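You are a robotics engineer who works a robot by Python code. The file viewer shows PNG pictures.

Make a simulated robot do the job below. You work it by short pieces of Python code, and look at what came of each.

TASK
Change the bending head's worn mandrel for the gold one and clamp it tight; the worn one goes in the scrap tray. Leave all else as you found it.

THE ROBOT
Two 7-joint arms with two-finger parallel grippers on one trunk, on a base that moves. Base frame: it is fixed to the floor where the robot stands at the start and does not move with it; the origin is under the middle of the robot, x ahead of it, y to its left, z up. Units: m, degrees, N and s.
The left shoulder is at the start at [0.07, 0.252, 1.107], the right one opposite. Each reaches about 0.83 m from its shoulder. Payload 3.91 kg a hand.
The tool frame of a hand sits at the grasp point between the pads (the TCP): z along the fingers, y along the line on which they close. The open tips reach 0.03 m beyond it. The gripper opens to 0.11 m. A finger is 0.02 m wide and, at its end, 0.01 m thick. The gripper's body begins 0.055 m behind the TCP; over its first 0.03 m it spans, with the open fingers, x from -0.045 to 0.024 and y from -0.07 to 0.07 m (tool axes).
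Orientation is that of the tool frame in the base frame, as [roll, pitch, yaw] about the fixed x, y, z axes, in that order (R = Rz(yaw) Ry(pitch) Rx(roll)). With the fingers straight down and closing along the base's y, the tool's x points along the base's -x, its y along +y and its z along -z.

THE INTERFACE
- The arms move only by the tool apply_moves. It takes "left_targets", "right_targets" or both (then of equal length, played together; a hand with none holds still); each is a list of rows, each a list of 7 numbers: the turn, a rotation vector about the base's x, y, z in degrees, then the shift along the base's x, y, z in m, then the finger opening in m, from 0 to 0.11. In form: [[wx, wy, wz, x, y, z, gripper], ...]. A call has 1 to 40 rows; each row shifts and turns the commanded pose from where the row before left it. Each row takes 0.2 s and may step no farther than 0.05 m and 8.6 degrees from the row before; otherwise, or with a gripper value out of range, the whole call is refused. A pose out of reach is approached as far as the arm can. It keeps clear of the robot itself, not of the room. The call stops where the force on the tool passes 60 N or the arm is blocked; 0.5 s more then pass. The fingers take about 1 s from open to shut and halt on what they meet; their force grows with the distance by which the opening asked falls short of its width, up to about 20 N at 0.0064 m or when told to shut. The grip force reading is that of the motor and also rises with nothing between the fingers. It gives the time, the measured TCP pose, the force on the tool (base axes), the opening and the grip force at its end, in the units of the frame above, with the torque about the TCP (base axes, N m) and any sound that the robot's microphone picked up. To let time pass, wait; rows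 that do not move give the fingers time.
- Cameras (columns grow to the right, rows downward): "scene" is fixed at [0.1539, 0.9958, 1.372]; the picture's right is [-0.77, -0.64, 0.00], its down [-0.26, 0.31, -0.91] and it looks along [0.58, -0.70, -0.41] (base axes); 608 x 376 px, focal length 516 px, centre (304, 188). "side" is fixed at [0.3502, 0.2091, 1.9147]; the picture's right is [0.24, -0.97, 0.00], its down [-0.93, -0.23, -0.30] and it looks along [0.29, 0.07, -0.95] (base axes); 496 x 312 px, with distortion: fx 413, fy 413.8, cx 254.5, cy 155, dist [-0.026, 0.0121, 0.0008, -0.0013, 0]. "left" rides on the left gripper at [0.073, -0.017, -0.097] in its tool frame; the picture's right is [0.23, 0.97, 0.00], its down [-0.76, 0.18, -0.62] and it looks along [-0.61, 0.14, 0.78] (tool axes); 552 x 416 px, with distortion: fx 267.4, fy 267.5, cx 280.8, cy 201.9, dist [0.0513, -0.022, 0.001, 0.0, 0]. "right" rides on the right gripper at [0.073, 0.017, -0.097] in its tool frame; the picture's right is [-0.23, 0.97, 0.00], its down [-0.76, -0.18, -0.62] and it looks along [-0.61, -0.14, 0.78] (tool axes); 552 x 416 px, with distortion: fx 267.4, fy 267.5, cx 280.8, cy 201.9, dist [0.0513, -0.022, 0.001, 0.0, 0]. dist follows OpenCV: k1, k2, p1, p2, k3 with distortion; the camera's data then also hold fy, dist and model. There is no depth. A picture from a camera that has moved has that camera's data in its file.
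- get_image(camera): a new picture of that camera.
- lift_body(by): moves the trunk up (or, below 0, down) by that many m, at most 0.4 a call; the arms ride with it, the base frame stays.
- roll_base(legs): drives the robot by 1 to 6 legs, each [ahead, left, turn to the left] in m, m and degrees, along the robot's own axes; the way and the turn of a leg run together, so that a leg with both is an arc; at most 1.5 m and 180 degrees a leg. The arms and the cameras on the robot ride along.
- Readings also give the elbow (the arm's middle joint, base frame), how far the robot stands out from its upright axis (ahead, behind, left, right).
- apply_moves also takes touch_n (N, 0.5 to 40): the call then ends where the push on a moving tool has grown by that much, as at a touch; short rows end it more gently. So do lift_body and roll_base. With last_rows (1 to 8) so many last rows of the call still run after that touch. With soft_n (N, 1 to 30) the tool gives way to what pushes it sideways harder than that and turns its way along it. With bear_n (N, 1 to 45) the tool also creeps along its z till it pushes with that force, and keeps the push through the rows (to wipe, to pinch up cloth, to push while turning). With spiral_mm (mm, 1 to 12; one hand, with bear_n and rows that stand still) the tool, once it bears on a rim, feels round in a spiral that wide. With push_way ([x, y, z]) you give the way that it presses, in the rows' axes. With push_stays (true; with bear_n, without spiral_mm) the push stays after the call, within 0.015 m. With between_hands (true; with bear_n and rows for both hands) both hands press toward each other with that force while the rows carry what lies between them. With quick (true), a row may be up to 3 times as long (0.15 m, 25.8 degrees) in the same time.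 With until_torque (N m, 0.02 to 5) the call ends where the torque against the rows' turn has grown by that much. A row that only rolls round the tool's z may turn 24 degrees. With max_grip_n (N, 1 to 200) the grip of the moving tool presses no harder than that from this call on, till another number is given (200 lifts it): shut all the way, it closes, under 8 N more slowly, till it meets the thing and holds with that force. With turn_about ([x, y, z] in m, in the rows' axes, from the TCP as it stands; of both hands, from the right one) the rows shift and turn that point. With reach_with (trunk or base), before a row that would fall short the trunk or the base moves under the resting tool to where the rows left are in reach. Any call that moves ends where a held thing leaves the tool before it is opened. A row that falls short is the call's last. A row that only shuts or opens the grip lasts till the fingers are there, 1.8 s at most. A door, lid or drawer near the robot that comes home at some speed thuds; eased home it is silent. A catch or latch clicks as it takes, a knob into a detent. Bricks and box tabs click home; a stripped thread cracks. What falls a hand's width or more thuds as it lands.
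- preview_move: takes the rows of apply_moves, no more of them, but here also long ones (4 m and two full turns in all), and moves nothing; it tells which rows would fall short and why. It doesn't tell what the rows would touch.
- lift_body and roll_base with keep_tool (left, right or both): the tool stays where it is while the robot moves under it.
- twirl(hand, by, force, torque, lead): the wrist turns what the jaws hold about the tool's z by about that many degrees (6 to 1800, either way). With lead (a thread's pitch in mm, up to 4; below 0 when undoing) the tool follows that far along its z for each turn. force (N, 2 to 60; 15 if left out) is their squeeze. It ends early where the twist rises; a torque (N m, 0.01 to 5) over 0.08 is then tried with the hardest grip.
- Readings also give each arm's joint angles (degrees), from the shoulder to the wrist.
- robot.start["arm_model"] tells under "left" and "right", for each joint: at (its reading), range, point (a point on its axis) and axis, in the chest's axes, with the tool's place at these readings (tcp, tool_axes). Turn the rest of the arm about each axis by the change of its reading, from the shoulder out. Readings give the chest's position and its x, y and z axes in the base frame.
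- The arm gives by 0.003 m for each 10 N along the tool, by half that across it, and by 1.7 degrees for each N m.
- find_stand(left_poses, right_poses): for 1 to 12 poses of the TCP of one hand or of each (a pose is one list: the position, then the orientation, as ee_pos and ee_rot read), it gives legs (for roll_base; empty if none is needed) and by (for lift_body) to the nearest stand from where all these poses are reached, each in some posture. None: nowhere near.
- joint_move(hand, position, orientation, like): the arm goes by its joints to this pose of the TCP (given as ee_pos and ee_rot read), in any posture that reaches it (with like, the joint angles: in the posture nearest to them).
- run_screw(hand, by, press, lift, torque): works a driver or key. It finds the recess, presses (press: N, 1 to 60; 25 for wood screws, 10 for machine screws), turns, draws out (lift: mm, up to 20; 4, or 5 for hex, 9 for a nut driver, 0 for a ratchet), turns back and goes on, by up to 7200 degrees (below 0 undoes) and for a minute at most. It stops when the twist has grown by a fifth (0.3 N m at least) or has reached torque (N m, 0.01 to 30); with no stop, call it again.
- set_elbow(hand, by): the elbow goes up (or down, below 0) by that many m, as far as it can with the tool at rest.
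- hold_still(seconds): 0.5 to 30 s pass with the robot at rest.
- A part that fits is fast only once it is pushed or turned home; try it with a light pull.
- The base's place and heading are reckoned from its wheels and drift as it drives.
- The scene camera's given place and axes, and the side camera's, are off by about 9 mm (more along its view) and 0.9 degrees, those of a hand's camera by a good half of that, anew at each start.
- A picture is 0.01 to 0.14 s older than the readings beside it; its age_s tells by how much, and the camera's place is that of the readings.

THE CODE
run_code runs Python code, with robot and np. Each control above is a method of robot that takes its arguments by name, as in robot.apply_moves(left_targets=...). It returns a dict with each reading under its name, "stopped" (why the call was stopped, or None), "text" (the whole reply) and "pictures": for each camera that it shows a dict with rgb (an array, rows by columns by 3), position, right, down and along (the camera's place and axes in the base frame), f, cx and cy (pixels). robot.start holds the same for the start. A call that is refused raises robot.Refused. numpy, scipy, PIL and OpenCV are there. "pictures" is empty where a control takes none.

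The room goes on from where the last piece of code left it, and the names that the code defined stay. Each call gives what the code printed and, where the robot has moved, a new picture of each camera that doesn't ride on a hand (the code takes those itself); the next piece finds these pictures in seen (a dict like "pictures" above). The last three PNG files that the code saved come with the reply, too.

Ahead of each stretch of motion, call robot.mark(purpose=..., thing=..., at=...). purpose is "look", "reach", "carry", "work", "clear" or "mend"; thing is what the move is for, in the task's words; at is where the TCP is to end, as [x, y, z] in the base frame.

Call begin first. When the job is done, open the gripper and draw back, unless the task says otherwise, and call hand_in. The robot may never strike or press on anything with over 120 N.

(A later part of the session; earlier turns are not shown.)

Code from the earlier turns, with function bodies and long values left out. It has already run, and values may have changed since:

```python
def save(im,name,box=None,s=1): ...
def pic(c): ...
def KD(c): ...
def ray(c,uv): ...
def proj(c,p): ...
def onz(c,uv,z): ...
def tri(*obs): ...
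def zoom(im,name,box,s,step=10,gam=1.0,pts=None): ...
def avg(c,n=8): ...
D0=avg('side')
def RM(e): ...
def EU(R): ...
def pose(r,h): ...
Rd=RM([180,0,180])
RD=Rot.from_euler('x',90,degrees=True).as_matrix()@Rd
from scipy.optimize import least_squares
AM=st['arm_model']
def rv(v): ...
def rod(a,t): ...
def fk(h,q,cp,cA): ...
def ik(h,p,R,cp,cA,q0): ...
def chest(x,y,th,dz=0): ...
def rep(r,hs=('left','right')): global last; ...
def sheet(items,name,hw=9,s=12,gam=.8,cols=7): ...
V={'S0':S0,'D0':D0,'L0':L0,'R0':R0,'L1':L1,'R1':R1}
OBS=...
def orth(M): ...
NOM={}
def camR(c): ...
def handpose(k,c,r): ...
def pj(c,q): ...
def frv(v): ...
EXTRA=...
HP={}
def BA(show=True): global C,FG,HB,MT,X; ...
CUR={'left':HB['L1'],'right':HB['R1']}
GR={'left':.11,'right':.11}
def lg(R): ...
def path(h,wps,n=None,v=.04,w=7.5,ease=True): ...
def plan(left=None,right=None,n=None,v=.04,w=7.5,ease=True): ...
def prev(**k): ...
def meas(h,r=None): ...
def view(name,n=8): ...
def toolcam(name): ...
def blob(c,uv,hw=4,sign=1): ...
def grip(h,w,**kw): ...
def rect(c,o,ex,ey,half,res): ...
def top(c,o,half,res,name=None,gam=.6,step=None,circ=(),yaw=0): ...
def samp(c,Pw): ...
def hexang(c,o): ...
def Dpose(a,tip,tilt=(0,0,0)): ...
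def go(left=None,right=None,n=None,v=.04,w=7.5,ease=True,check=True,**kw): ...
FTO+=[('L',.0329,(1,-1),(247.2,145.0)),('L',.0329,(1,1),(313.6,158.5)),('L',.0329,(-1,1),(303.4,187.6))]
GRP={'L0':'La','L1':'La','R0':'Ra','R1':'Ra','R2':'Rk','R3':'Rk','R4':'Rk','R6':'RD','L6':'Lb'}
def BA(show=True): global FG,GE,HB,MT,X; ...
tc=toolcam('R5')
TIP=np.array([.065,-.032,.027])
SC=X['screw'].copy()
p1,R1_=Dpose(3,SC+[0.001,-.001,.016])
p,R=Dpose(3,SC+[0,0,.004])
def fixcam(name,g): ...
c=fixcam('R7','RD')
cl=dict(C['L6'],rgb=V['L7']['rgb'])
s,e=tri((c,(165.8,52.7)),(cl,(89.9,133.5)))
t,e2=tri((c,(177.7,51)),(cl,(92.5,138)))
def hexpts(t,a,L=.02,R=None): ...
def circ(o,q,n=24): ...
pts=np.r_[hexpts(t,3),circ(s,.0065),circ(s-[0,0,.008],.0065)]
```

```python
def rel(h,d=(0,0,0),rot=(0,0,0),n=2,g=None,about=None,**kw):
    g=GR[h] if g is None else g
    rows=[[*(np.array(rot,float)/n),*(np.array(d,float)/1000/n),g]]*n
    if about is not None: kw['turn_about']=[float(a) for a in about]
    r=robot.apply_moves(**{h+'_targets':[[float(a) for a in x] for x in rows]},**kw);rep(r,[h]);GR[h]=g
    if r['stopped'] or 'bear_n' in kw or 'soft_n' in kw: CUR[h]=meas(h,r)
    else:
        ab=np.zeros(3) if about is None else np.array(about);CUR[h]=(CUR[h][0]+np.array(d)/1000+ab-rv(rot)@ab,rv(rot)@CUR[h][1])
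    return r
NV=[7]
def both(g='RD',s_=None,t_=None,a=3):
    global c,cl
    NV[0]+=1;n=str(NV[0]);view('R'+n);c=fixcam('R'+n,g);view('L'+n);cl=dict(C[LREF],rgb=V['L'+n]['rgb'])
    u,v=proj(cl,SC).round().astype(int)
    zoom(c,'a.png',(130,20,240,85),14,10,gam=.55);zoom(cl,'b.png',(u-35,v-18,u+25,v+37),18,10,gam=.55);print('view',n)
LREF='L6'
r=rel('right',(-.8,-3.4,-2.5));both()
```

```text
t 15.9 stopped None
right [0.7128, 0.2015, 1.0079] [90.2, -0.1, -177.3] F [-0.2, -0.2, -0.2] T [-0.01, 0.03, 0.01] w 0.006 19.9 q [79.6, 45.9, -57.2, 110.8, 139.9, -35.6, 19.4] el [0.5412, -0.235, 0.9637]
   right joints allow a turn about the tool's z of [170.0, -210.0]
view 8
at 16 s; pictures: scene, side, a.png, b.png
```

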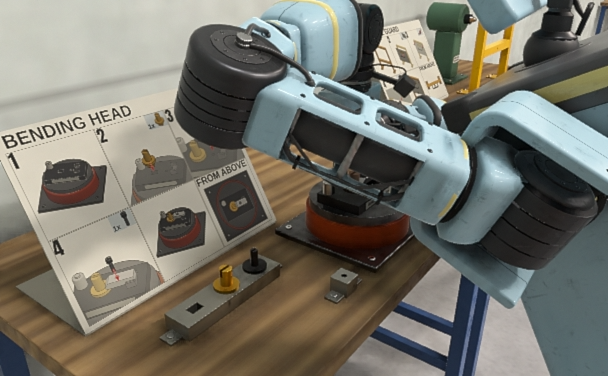

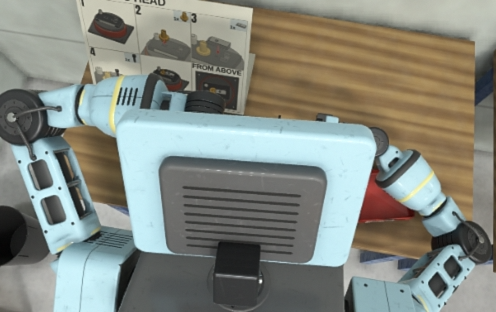

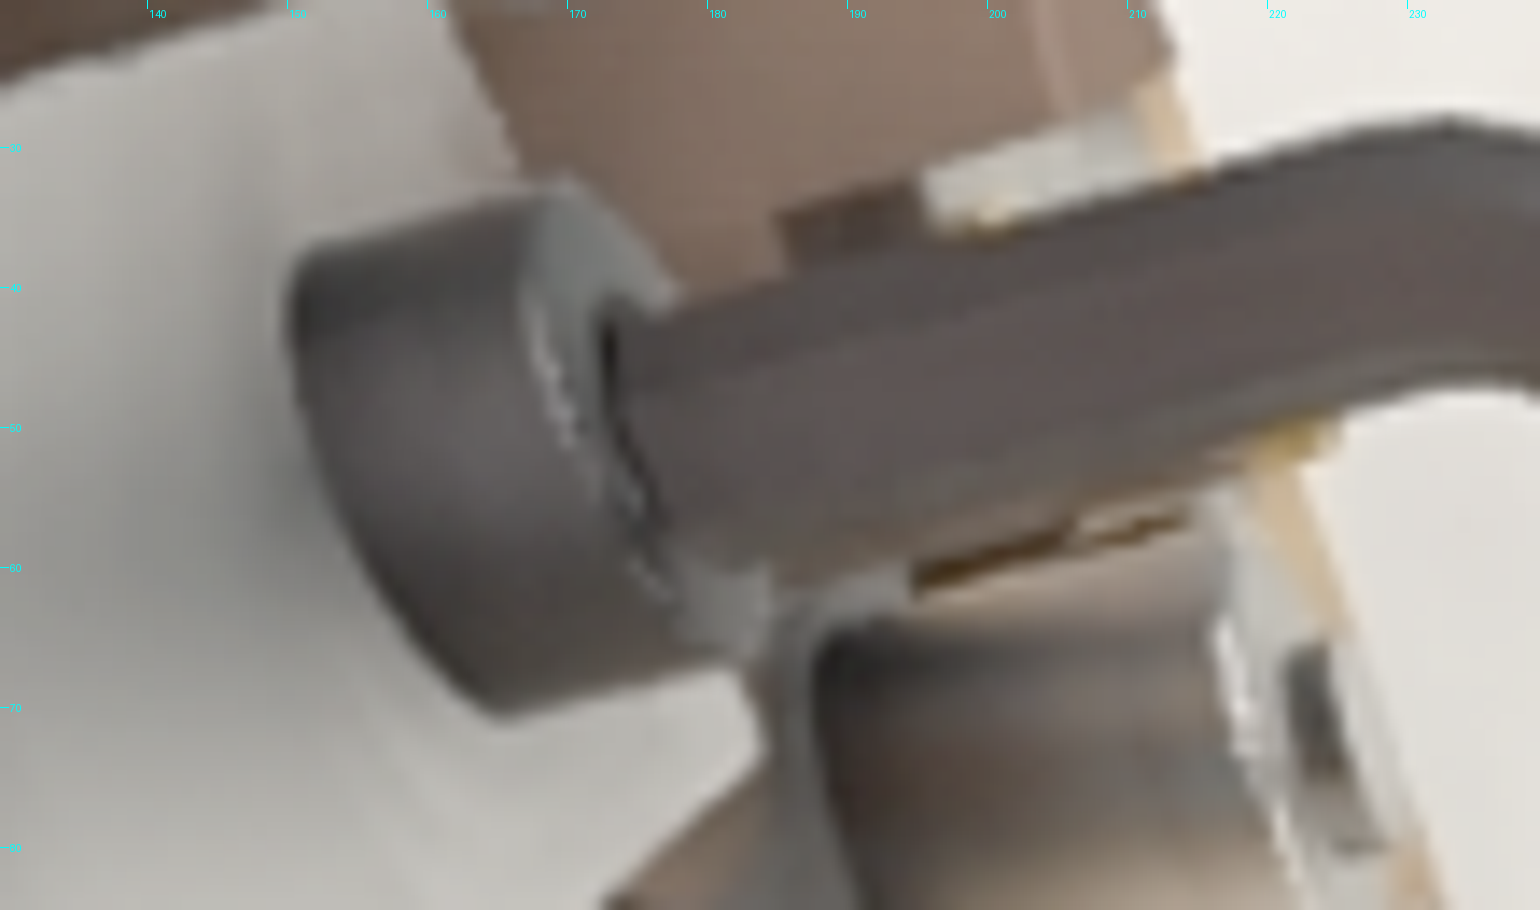

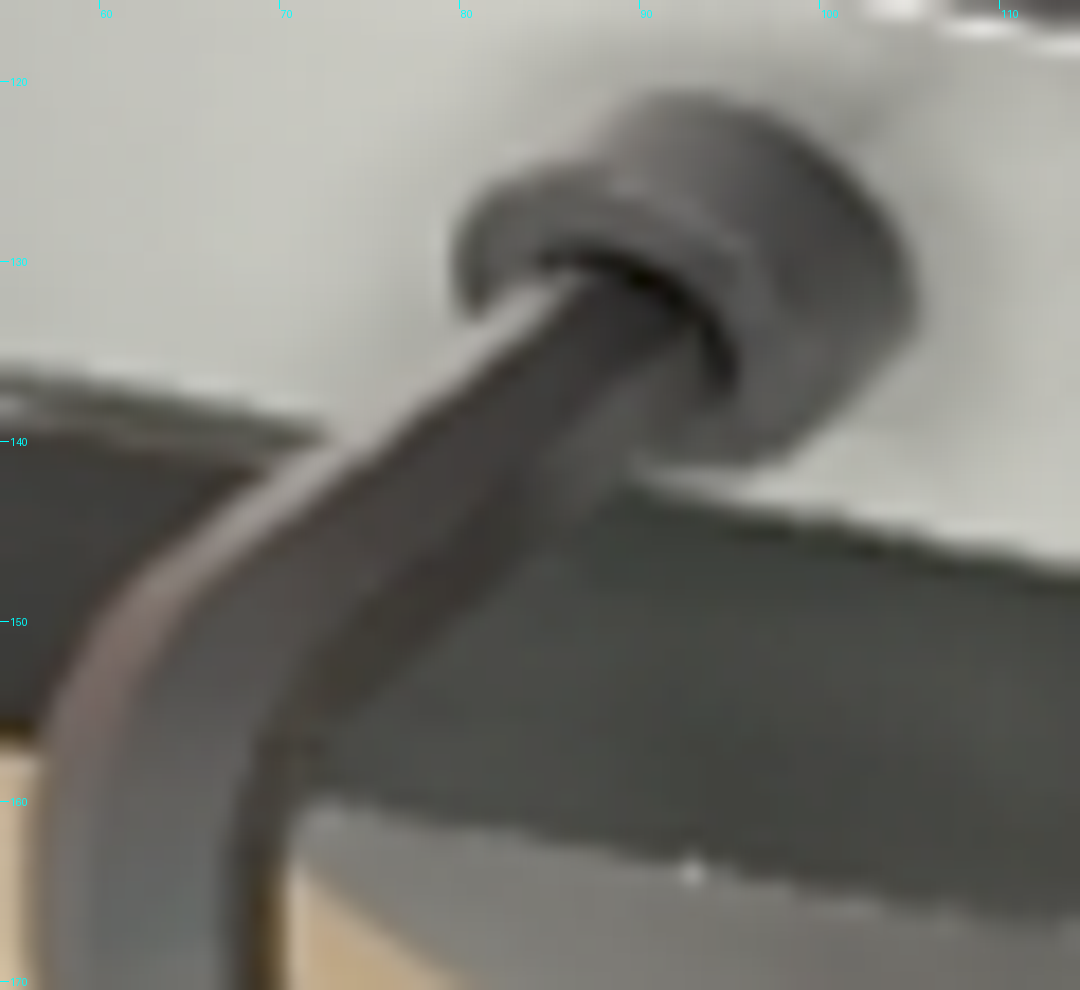

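```python
s,e=tri((c,(176.5,49.5)),(cl,(89.9,133.5)));t,e2=tri((c,(177.7,51)),(cl,(88.9,134.4)))
print(s,e,t,e2,(t-s)*1000)
robot.mark(purpose='work',thing='clamp screw',at=list(Dpose(3,SC-[0,0,.004])[0]))
d=s-t
rows=[[0,0,0,d[0],d[1],0,0]]+[[0,0,0,0,0,-.0007,0]]*10
r=robot.apply_moves(right_targets=rows,touch_n=4);rep(r,['right']);both()
```

```text
[0.6447 0.2264 0.976 ] [0.1, 0.1] [0.6453 0.226  0.9765] [0.1, 0.1] [ 0.6173 -0.4906  0.4427]
t 18.9 stopped stopped in row 11 (right hand): the force on the tool changed by as much as was asked; the commanded pose now lies on the row's line, as far along as the tool got
right [0.7124, 0.202, 1.0015] [90.1, -0.3, -177.4] F [1.1, 0.1, 1.2] T [0.04, 0.1, 0.02] w 0.006 19.5 q [78.7, 45.6, -57.0, 110.4, 139.7, -35.8, 18.8] el [0.5367, -0.2329, 0.958]
   right joints allow a turn about the tool's z of [170.0, -210.0]
   stopped in row 11 (right hand) the force on the tool changed by as much as was asked; the commanded pose now lies on the row's line, as far along as the tool got
view 9
at 19 s; pictures: scene, side, a.png, b.png
```

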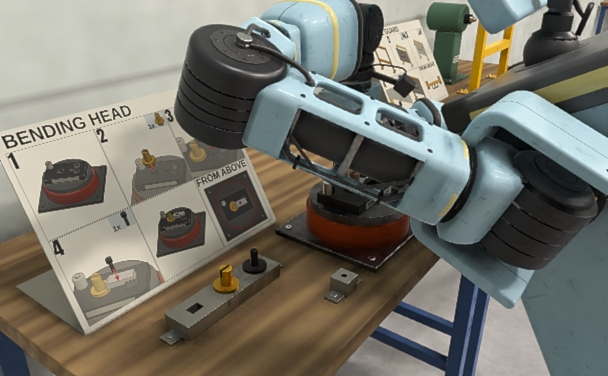

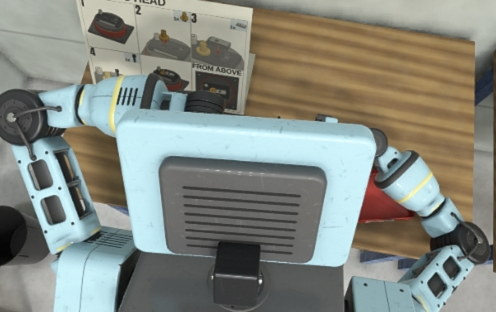

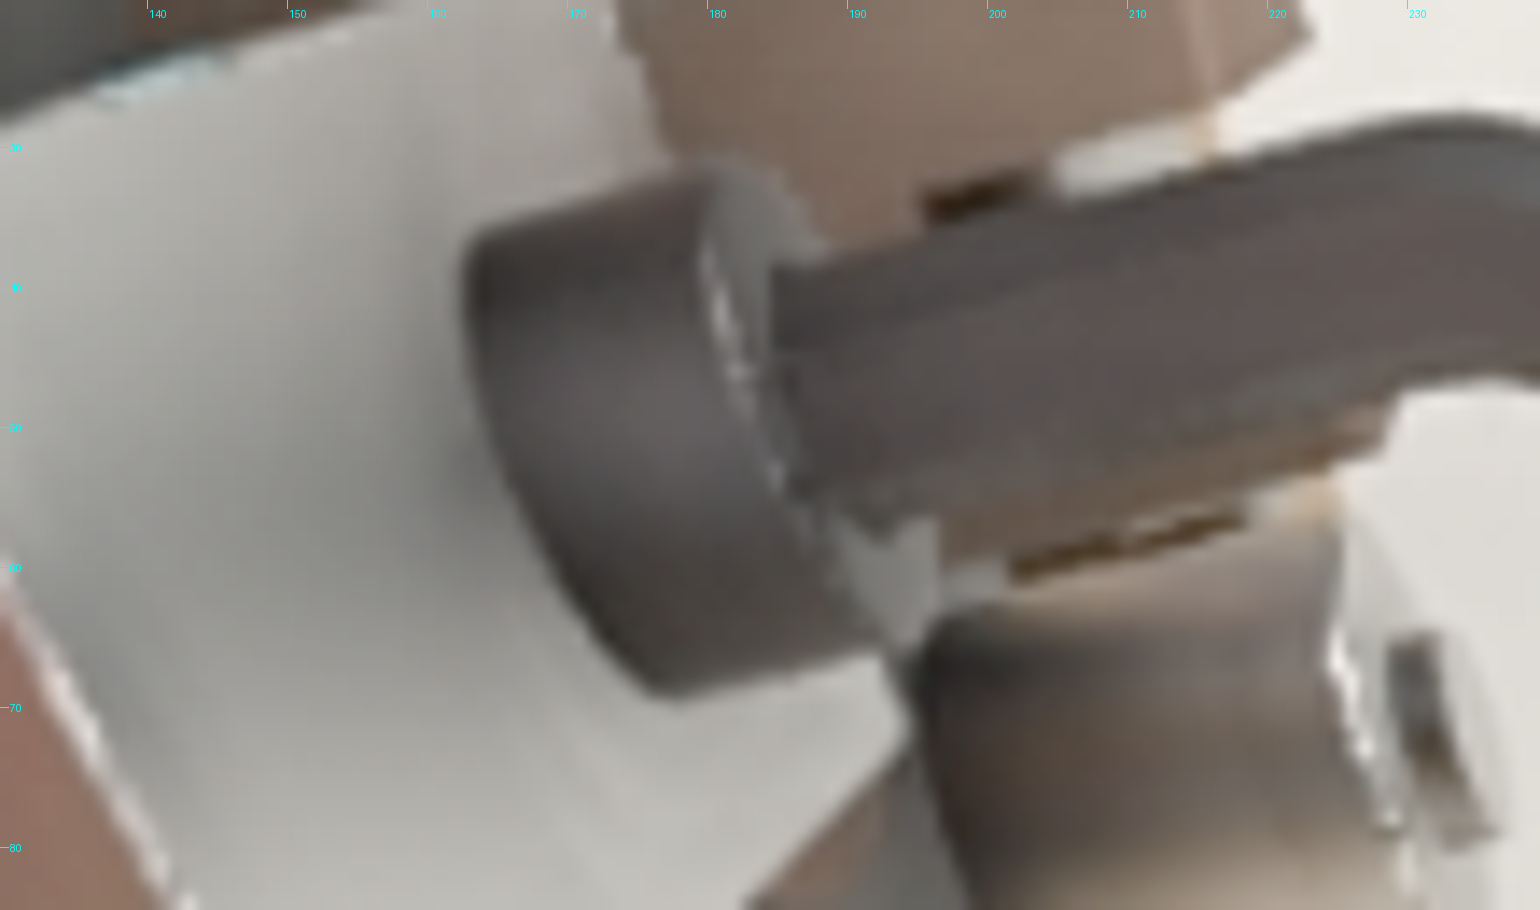

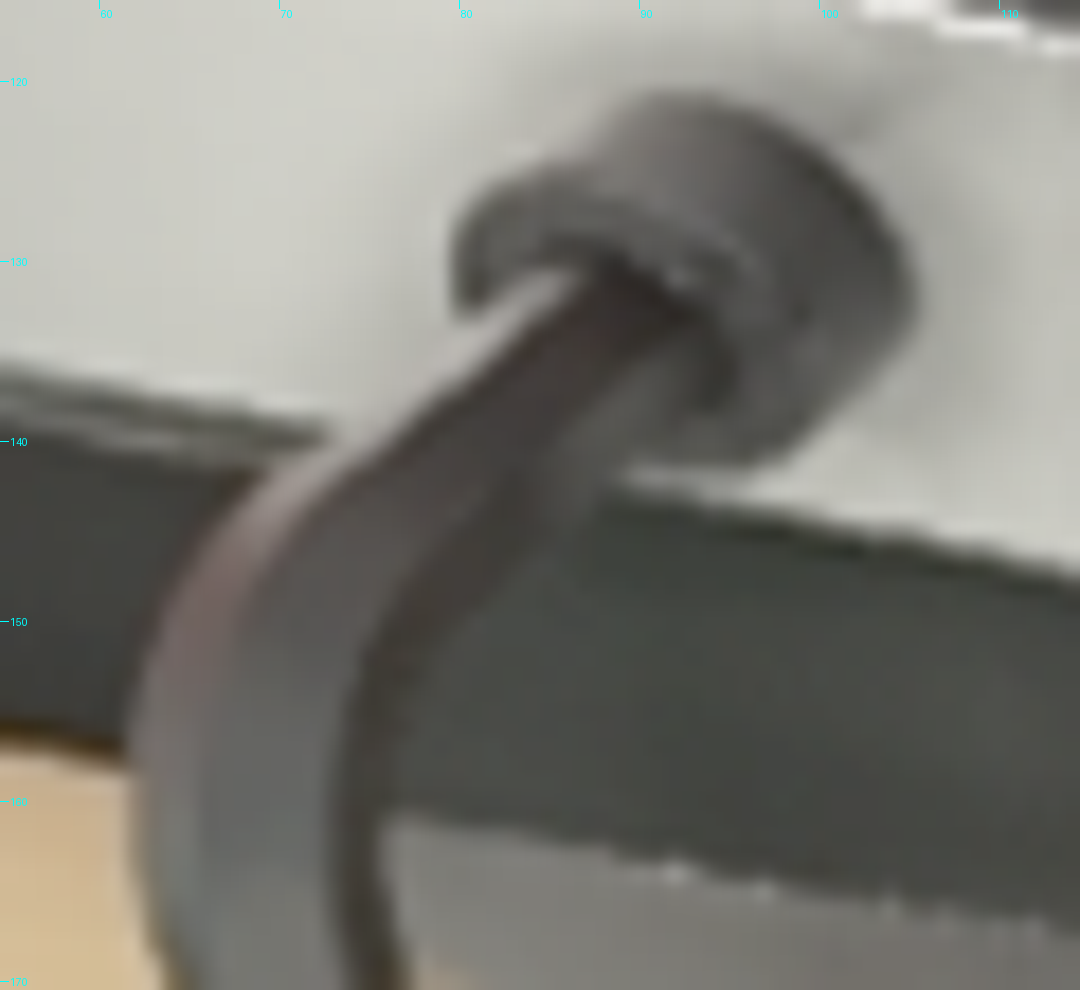

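```python
CUR['right']=meas('right');RIN=CUR['right']
def tq(r):
    p,R=pose(r,'right');a=-R@TIP;F=np.array(r['right_ft_force']);T=np.array(r['right_ft_torque'])+np.cross(a,F)
    print('   yaw %.1f  T at tip'%(lg(R@RD.T)[2]),T.round(2),'tip',p-a);return T
def turnkey(a,n,dz=0,**kw):
    r=rel('right',(0,0,dz),(0,0,a),n=n,about=CUR['right'][1]@TIP,**kw);tq(r);return r
r=turnkey(12,6,until_torque=.45);both();zoom(c,'a.png',(110,0,340,210),5,10,gam=.55)
```

```text
t 20.4 stopped None
right [0.7146, 0.2149, 1.004] [90.0, 0.1, -165.3] F [1.4, -2.4, 2.5] T [0.02, 0.03, 0.07] w 0.006 19.7 q [81.3, 38.4, -56.1, 100.0, 143.2, -51.9, 15.0] el [0.5616, -0.1983, 0.9531]
   right joints allow a turn about the tool's z of [170.0, -210.0]
   yaw 14.7  T at tip [ 0.07 -0.1  -0.08] tip [0.6449 0.2245 0.9719]
view 10
at 20 s; pictures: scene, side, b.png, a.png
```

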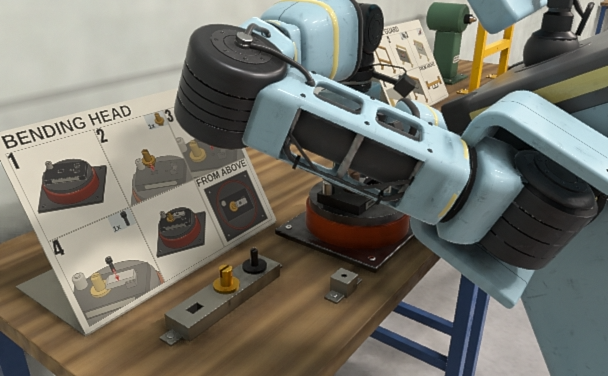

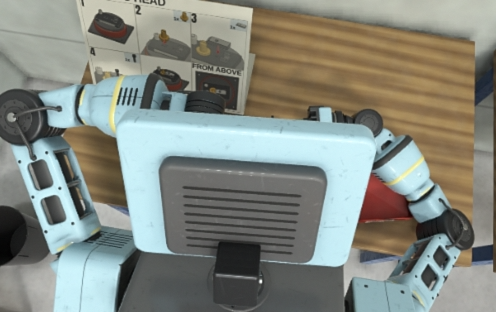

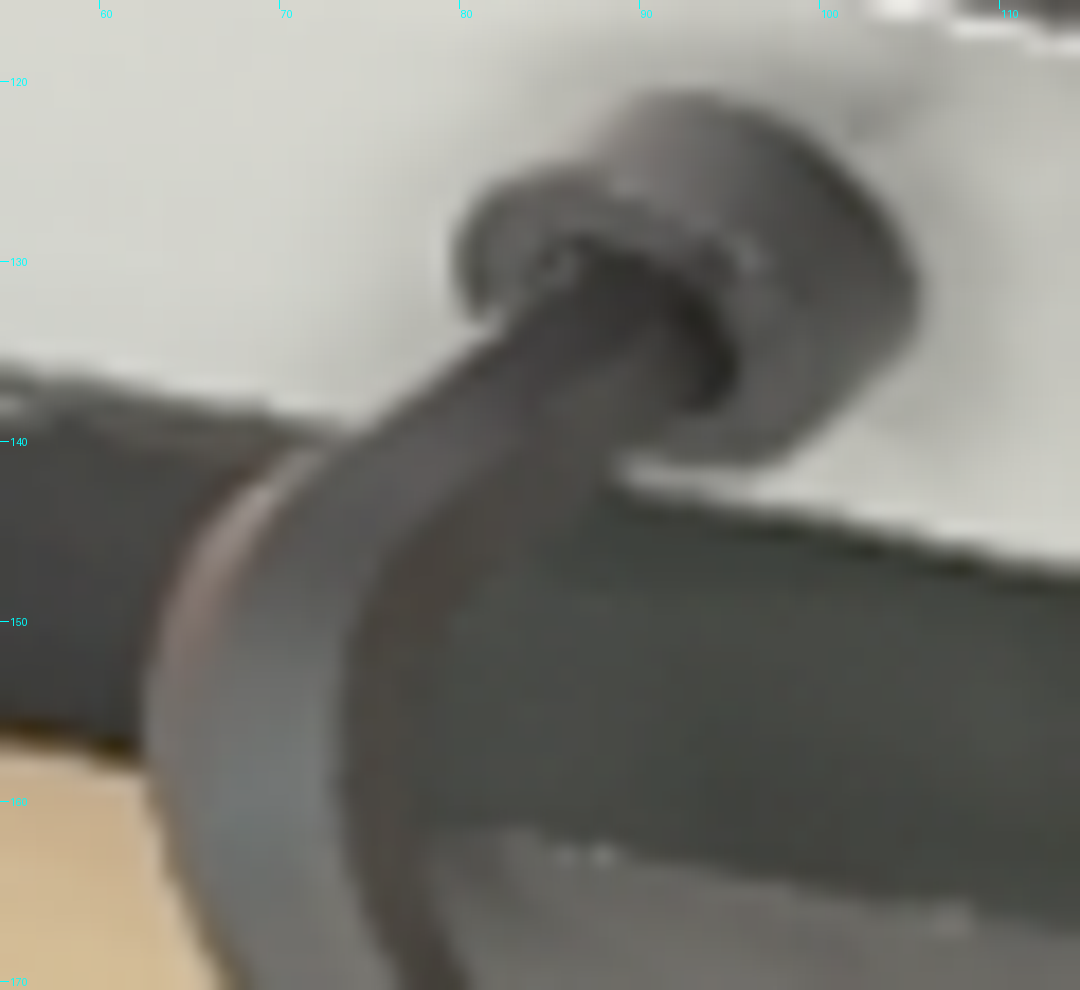

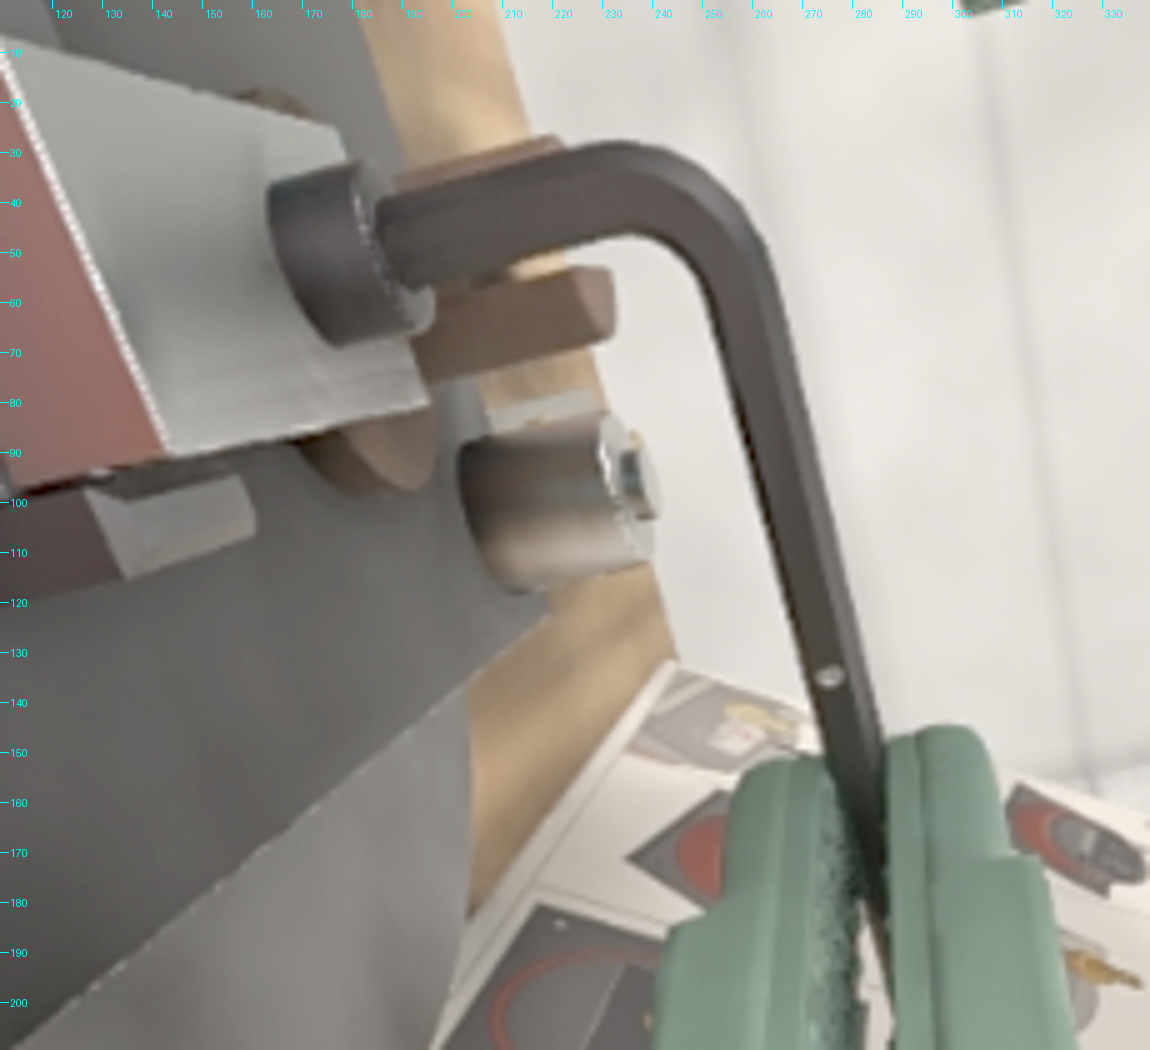

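```python
for i in range(3):
    r=turnkey(5,3)
    if abs(tq(r)[2])>.6 or r['stopped']: break
both();zoom(c,'a.png',(110,0,340,210),5,10,gam=.55)
```

```text
t 21.5 stopped None
right [0.7161, 0.22, 1.003] [90.2, 0.0, -160.3] F [2.6, -1.0, 3.0] T [0.07, 0.08, 0.03] w 0.006 19.8 q [83.1, 35.2, -56.6, 95.3, 144.0, -58.2, 14.2] el [0.5738, -0.1803, 0.9513]
   right joints allow a turn about the tool's z of [170.0, -210.0]
   yaw 19.7  T at tip [ 0.09 -0.05 -0.03] tip [0.6458 0.2234 0.9709]
   yaw 19.7  T at tip [ 0.09 -0.05 -0.03] tip [0.6458 0.2234 0.9709]
t 22.4 stopped None
right [0.715, 0.2279, 1.0033] [90.0, -0.3, -155.1] F [2.3, -1.6, 1.4] T [0.04, 0.04, 0.04] w 0.006 19.9 q [83.1, 31.2, -54.7, 90.6, 143.0, -65.4, 14.6] el [0.5822, -0.1623, 0.9498]
   right joints allow a turn about the tool's z of [170.0, -200.0]
   the right forearm leant on something, up to 4 N 
   yaw 24.9  T at tip [ 0.09  0.01 -0.08] tip [0.6445 0.225  0.9716]
   yaw 24.9  T at tip [ 0.09  0.01 -0.08] tip [0.6445 0.225  0.9716]
t 23.4 stopped None
right [0.7152, 0.234, 1.0025] [89.9, -0.2, -150.2] F [2.0, -1.0, 2.5] T [0.07, 0.11, 0.03] w 0.006 19.7 q [84.6, 28.1, -55.2, 86.1, 143.9, -71.1, 13.5] el [0.5909, -0.1428, 0.9504]
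   right joints allow a turn about the tool's z of [170.0, -200.0]
   the right forearm leant on something, up to 5 N 
   yaw 29.8  T at tip [ 0.12 -0.   -0.06] tip [0.6453 0.2251 0.9708]
   yaw 29.8  T at tip [ 0.12 -0.   -0.06] tip [0.6453 0.2251 0.9708]
view 11
at 23 s; pictures: scene, side, b.png, a.png
```

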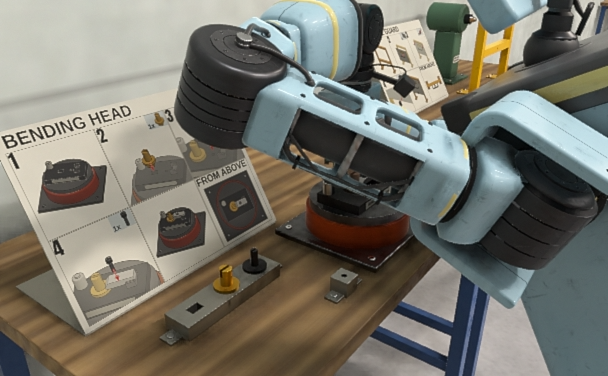

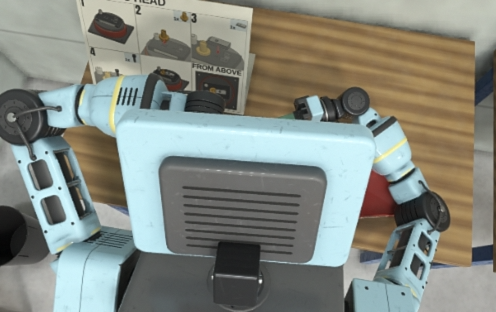

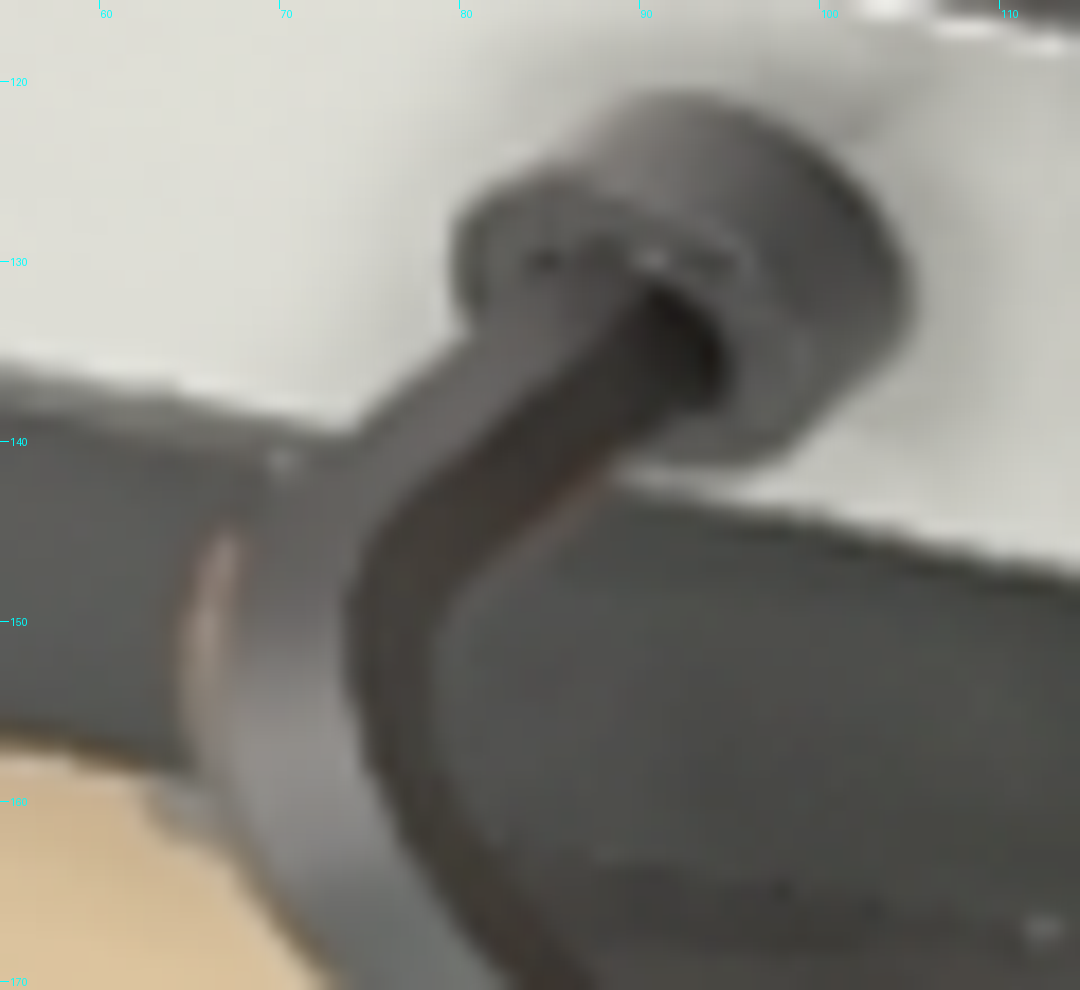

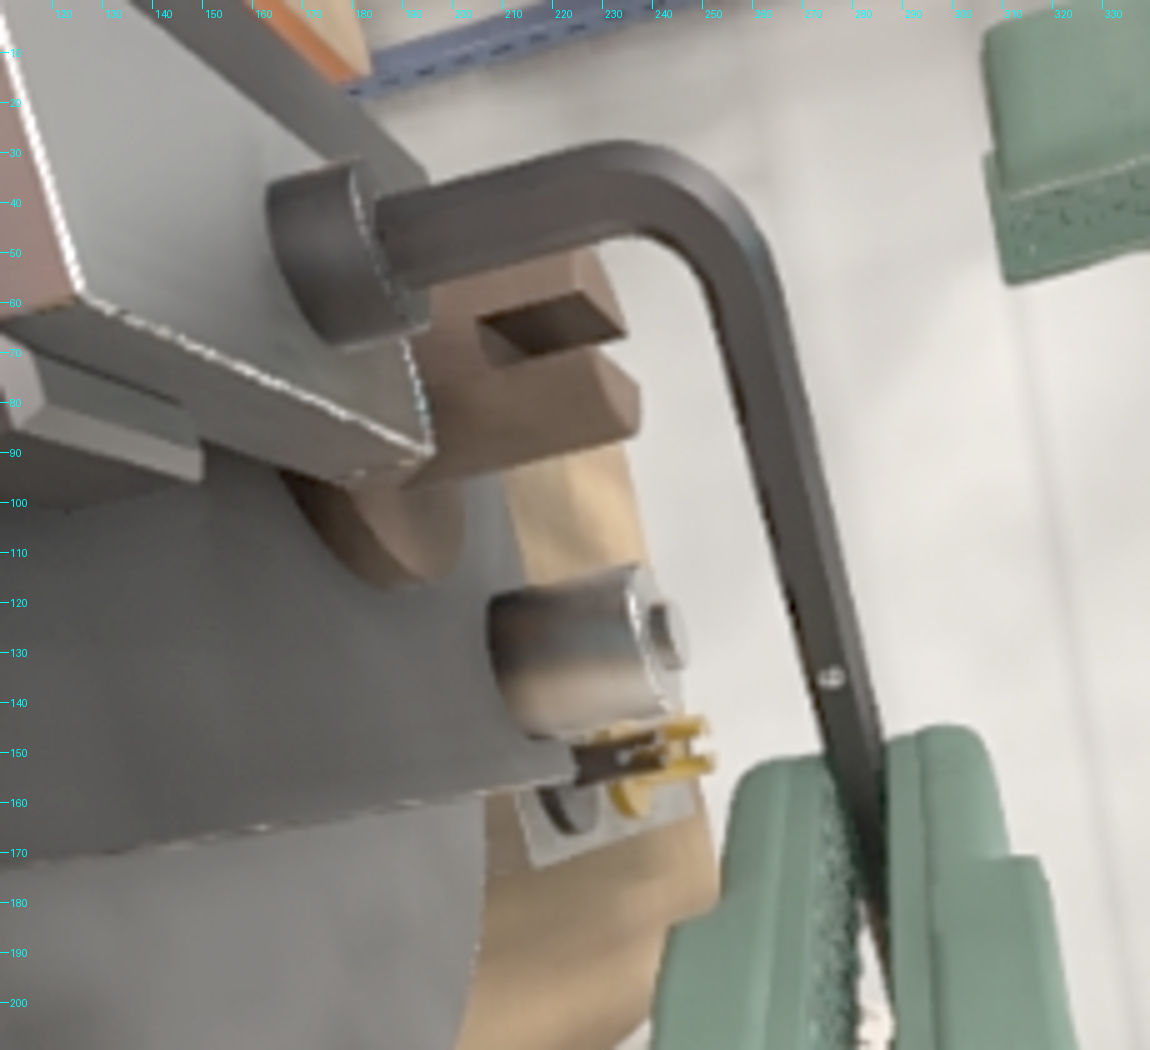

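```python
print(r['text'])
D2=avg('side')
a=np.concatenate([D0['rgb'][140:270,320:470],D2['rgb'][140:270,320:470]],1);save(a,'a.png',None,5)
cp,cA=np.array(r['chest position']),r['chest axes']
def ikel(h,p,R,q0,ez):
    lo,hi=np.array(AM[h]['range']).T
    def f(q):
        a,B,pts=fk(h,q,cp,cA)
        return np.r_[(a-p)*1000,lg(B@R.T)*3,(q-q0)*.002,(pts[3][2]-ez)*50]
    s=least_squares(f,np.clip(q0,lo+3.1,hi-3.1),bounds=(lo+3,hi-3))
    return s.x.round(0),round(np.linalg.norm(s.fun[:6]),1),fk(h,s.x,cp,cA)[2][3]
for a in(-15,0,30,60):
    print(a,ikel('right',*Dpose(a,SC),np.array(r['right_joint angles']),1.06))
```

```text
clock: 23.4
left_ee_pos: [0.6038, 0.3493, 1.0626]
left_ee_rot: [-179.8, -0.1, -177.3]
left_ft_force: [-0.1, 0.3, 0.1]
left_ft_torque: [0.0, 0.01, 0.02]
left_width: 0.0329
left_finger_force: 0.0
left_joint angles: [-37.0, 146.5, 91.1, 120.8, 114.4, -91.7, 86.7]
left_elbow: [0.5424, 0.6535, 1.2306]
right_ee_pos: [0.7152, 0.234, 1.0025]
right_ee_rot: [89.9, -0.2, -150.2]
right_ft_force: [2.0, -1.0, 2.5]
right_ft_torque: [0.07, 0.11, 0.03]
right_width: 0.006
right_finger_force: 19.7
right_joint angles: [84.6, 28.1, -55.2, 86.1, 143.9, -71.1, 13.5]
right_elbow: [0.5909, -0.1428, 0.9504]
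right joints allow a turn about the tool's z of: [170.0, -200.0]
the right forearm leant on something, up to 5 N
trunk travel left (down, up): [-0.374, 0.141]
robot x, y, heading: [0.2374, 0.2209, 4.1]
stands out: [0.619, 0.3, 0.472, 0.468]
chest position: [0.2866, 0.2228, 1.1193]
chest axes: [[0.872, 0.0607, -0.4858], [-0.0695, 0.9976, 0.0], [0.4846, 0.0337, 0.8741]]
-15 (array([ 90.,  58., -76., 126., 161.,  -5.,   0.]), np.float64(0.3), array([ 0.5205, -0.2796,  1.0173]))
0 (array([ 92.,  51., -75., 113., 161., -26.,   2.]), np.float64(0.3), array([ 0.5478, -0.2535,  1.0128]))
30 (array([ 97.,  33., -75.,  86., 161., -65.,   2.]), np.float64(0.2), array([ 0.6092, -0.1639,  1.0081]))
60 (array([ 102.,   11.,  -77.,   58.,  161., -101.,   -1.]), np.float64(0.1), array([ 0.6436, -0.04  ,  1.0211]))
at 23 s; pictures: a.png
```

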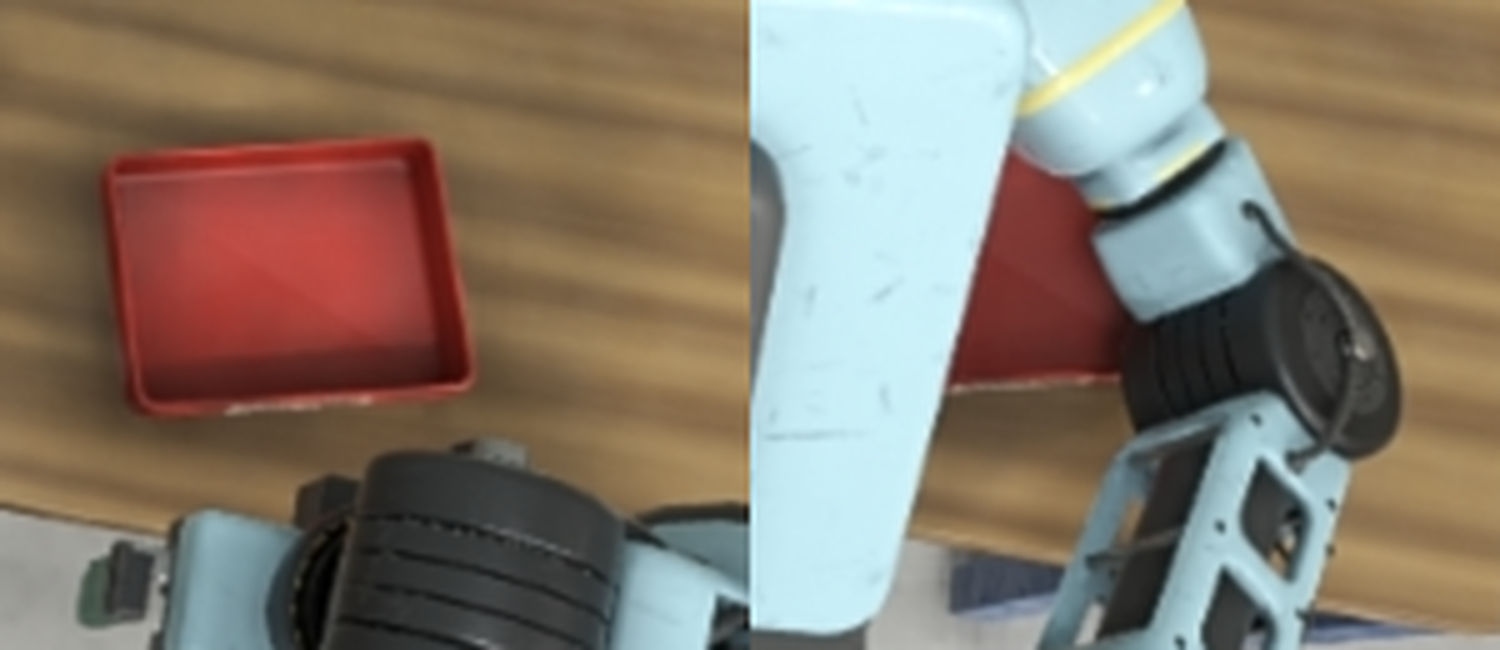

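```python
robot.mark(purpose='clear',thing='hex key',at=list(CUR['right'][0]+[0,0,.02]))
r=robot.apply_moves(right_targets=[[0,0,0,0,0,z,0] for z in(.002,.003,.005,.007,.005)]);rep(r,['right'])
robot.mark(purpose='mend',thing='scrap tray',at=list(r['right_ee_pos']))
r=robot.set_elbow(hand='right',by=.05);rep(r,['right']);CUR['right']=meas('right')
both();top(cl,SC,.01,.00003,'b.png',.45,.001);zoom(c,'a.png',(80,20,200,110),11,10,gam=.5)
D2=avg('side')
a=np.concatenate([D0['rgb'][140:270,320:470],D2['rgb'][140:270,320:470]],1);save(a,'c.png',None,5)
```

```text
t 24.7 stopped None
right [0.7135, 0.2343, 1.0252] [90.0, -0.1, -150.2] F [0.4, -0.9, -0.2] T [-0.02, 0.01, -0.05] w 0.006 20.0 q [86.3, 28.3, -54.3, 87.7, 144.0, -70.3, 16.4] el [0.5961, -0.1431, 0.9605]
   right joints allow a turn about the tool's z of [170.0, -210.0]
t 25.7 stopped None
right [0.7138, 0.2344, 1.0247] [90.0, -0.1, -150.2] F [-0.5, -0.8, -0.5] T [0.01, 0.0, 0.02] w 0.006 20.2 q [98.5, 33.4, -73.8, 87.6, 161.0, -64.5, 4.2] el [0.6109, -0.164, 1.0155]
view 12
at 26 s; pictures: scene, side, b.png, a.png, c.png
```

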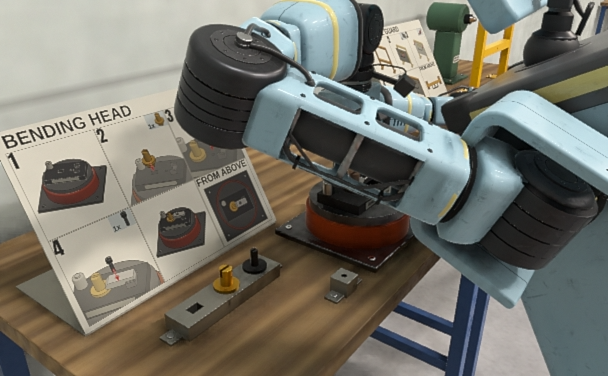

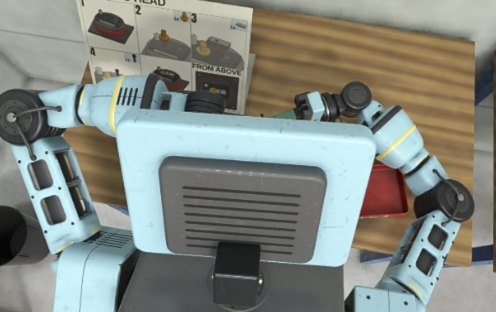

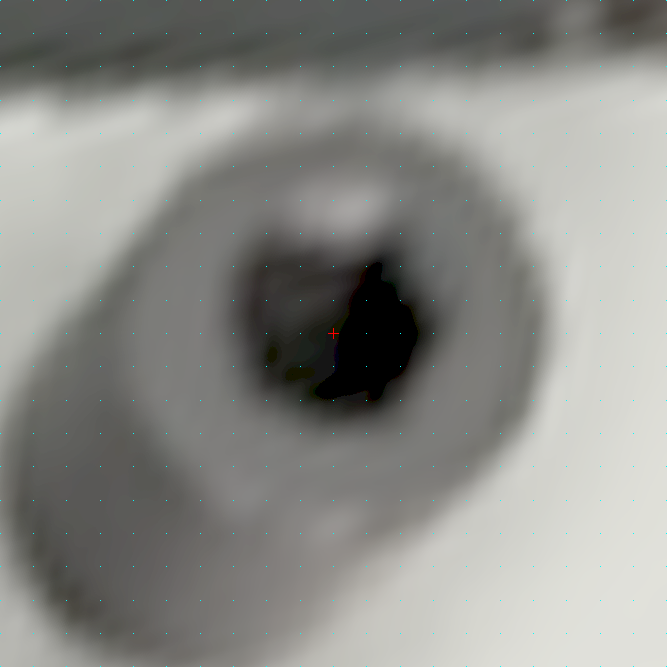

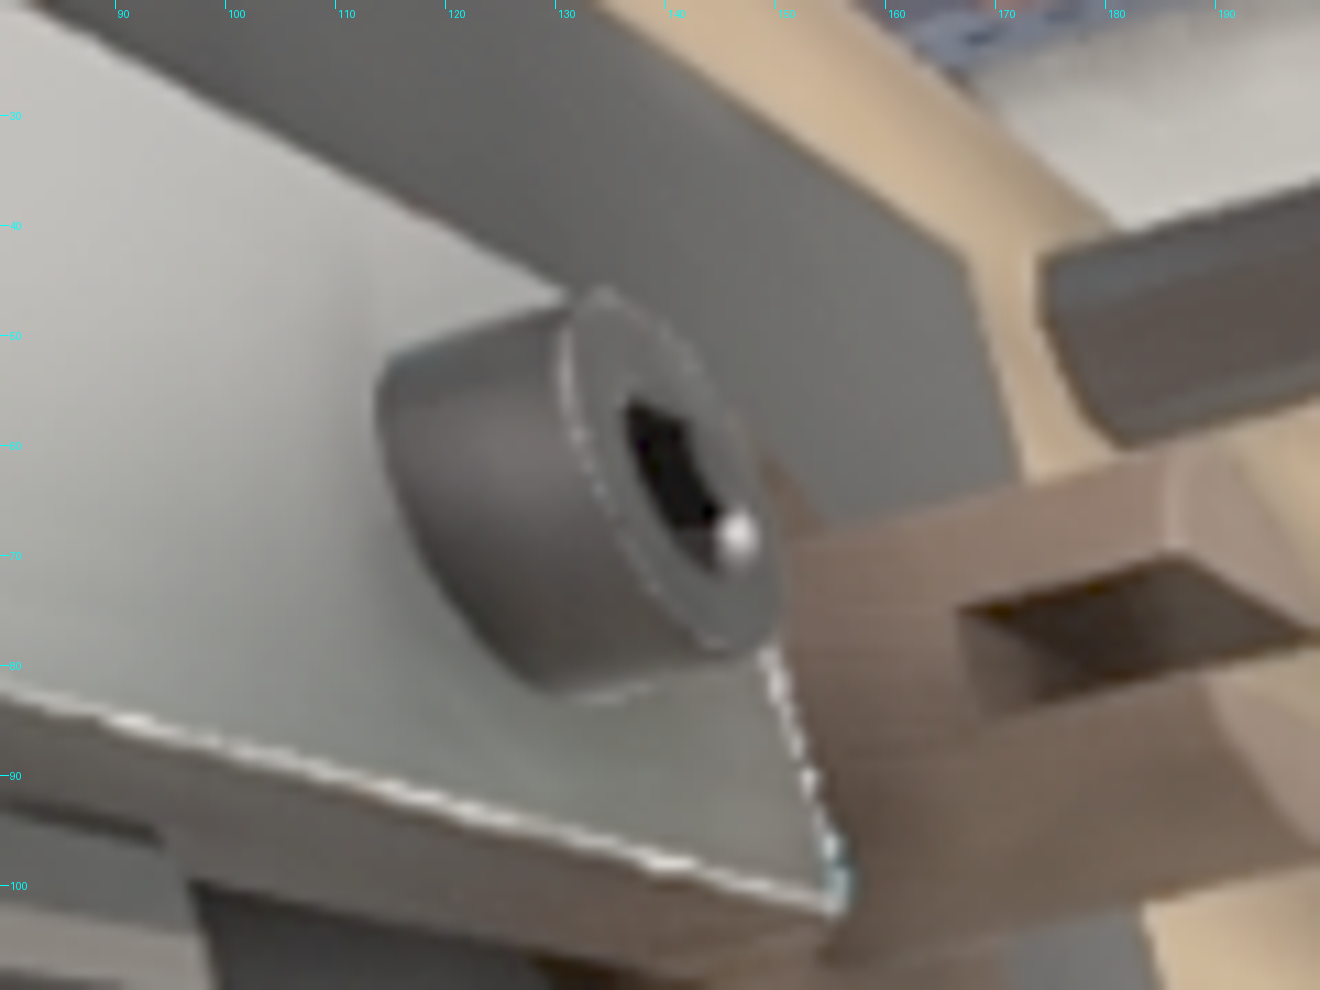

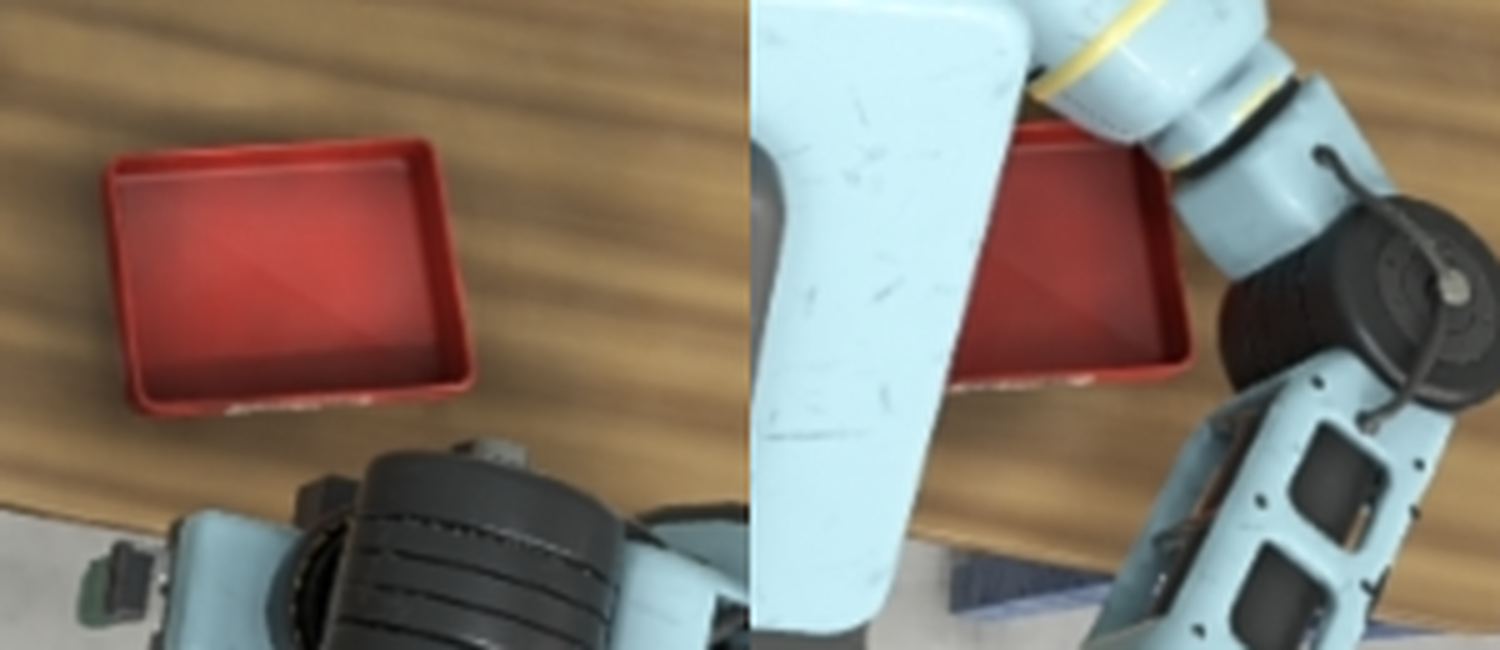

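```python
cp,cA=np.array(r['chest position']),r['chest axes'];qL=np.array(r['left_joint angles'])
YAW=3.08
def RV(a): return rv([0,0,a])@Rd
for a in(YAW,YAW-90,YAW+90):
  for ez in(1.1,1.2):
    print(a,ez,ikel('left',SC+[0,0,.06],RV(a),np.array([120,60,-75,100,110,-100,80.]),ez),ikel('left',SC+[0,0,.06],RV(a),qL,ez))
print()
p0,R0_=CUR['left']
q=qL.copy()
for ez in np.arange(1.23,.98,-.03):
    q,e,el=ikel('left',p0,R0_,q,ez);print(q,e,el)
prev(left=[(SC+[0,0,.06],RV(YAW),None)],right=[([.85,0,1.08],None,None)])
```

```text
3.08 1.1 (array([ 117.,    7.,  -68.,  101.,   92., -112.,   94.]), np.float64(0.0), array([0.6189, 0.5105, 1.1086])) (array([-44., 144.,  90., 123., 105., -68.,  86.]), np.float64(96.7), array([0.5487, 0.6655, 1.1919]))
3.08 1.2 (array([135.,  11., -87., 101., 106., -93.,  91.]), np.float64(0.0), array([0.6034, 0.5306, 1.2   ])) (array([-44., 144.,  90., 123., 105., -68.,  86.]), np.float64(96.7), array([0.5484, 0.6655, 1.1929]))
-86.92 1.1 (array([ 117.,    7.,  -68.,  101.,   92., -112.,    4.]), np.float64(0.0), array([0.6189, 0.5105, 1.1086])) (array([-44., 144.,  90., 123., 105., -68.,  -4.]), np.float64(96.7), array([0.5487, 0.6655, 1.1919]))
-86.92 1.2 (array([135.,  11., -87., 101., 106., -93.,   1.]), np.float64(0.0), array([0.6034, 0.5306, 1.2   ])) (array([-44., 144.,  90., 123., 105., -68.,  -4.]), np.float64(96.7), array([0.5484, 0.6655, 1.1929]))
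93.08 1.1 (array([ 157.,    7., -111.,  101.,  127.,  -71.,  169.]), np.float64(1.6), array([0.5539, 0.5087, 1.307 ])) (array([-43., 144.,  88., 121., 108., -67., 169.]), np.float64(98.1), array([0.5467, 0.6654, 1.1984]))
93.08 1.2 (array([ 158.,    7., -111.,  101.,  127.,  -71.,  169.]), np.float64(0.8), array([0.5523, 0.5076, 1.3093])) (array([-42., 144.,  88., 121., 109., -67., 169.]), np.float64(98.1), array([0.5464, 0.6654, 1.1993]))

[-36. 144.  90. 122. 115. -89.  85.] 8.8 [0.534  0.6645 1.2306]
[-36. 144.  91. 122. 115. -90.  86.] 8.8 [0.5351 0.6646 1.2283]
[-37. 144.  91. 122. 114. -90.  86.] 8.8 [0.5361 0.6647 1.226 ]
[-38. 144.  92. 122. 114. -90.  86.] 8.9 [0.5371 0.6647 1.2236]
[-38. 144.  92. 122. 114. -91.  86.] 8.9 [0.5381 0.6648 1.2213]
[-39. 144.  93. 122. 114. -91.  86.] 9.0 [0.5391 0.6649 1.219 ]
[-39. 144.  94. 122. 114. -92.  87.] 9.1 [0.54   0.665  1.2168]
[-40. 144.  94. 122. 113. -92.  87.] 9.2 [0.5408 0.665  1.2146]
[-40. 144.  95. 122. 113. -93.  87.] 9.3 [0.5417 0.6651 1.2124]
left hand would fall short: row 1, 2, 3, 4, 5, 6, 7, 8, 9 (row 1: joint 2 at its end (1 is at the shoulder); short by 0.005 m and 0.0 degrees; another posture of the arm reaches the last pose; with reach_with the robot looks for a place from which the rows are in reach)
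right hand would fall short: row 9 (row 9: joint 5, 6 at its end (1 is at the shoulder); short by 0.013 m and 0.0 degrees; the last pose is in reach with the trunk moved by -0.05 m; with reach_with the robot looks for a place from which the rows are in reach)
at 26 s; pictures: scene, side
```

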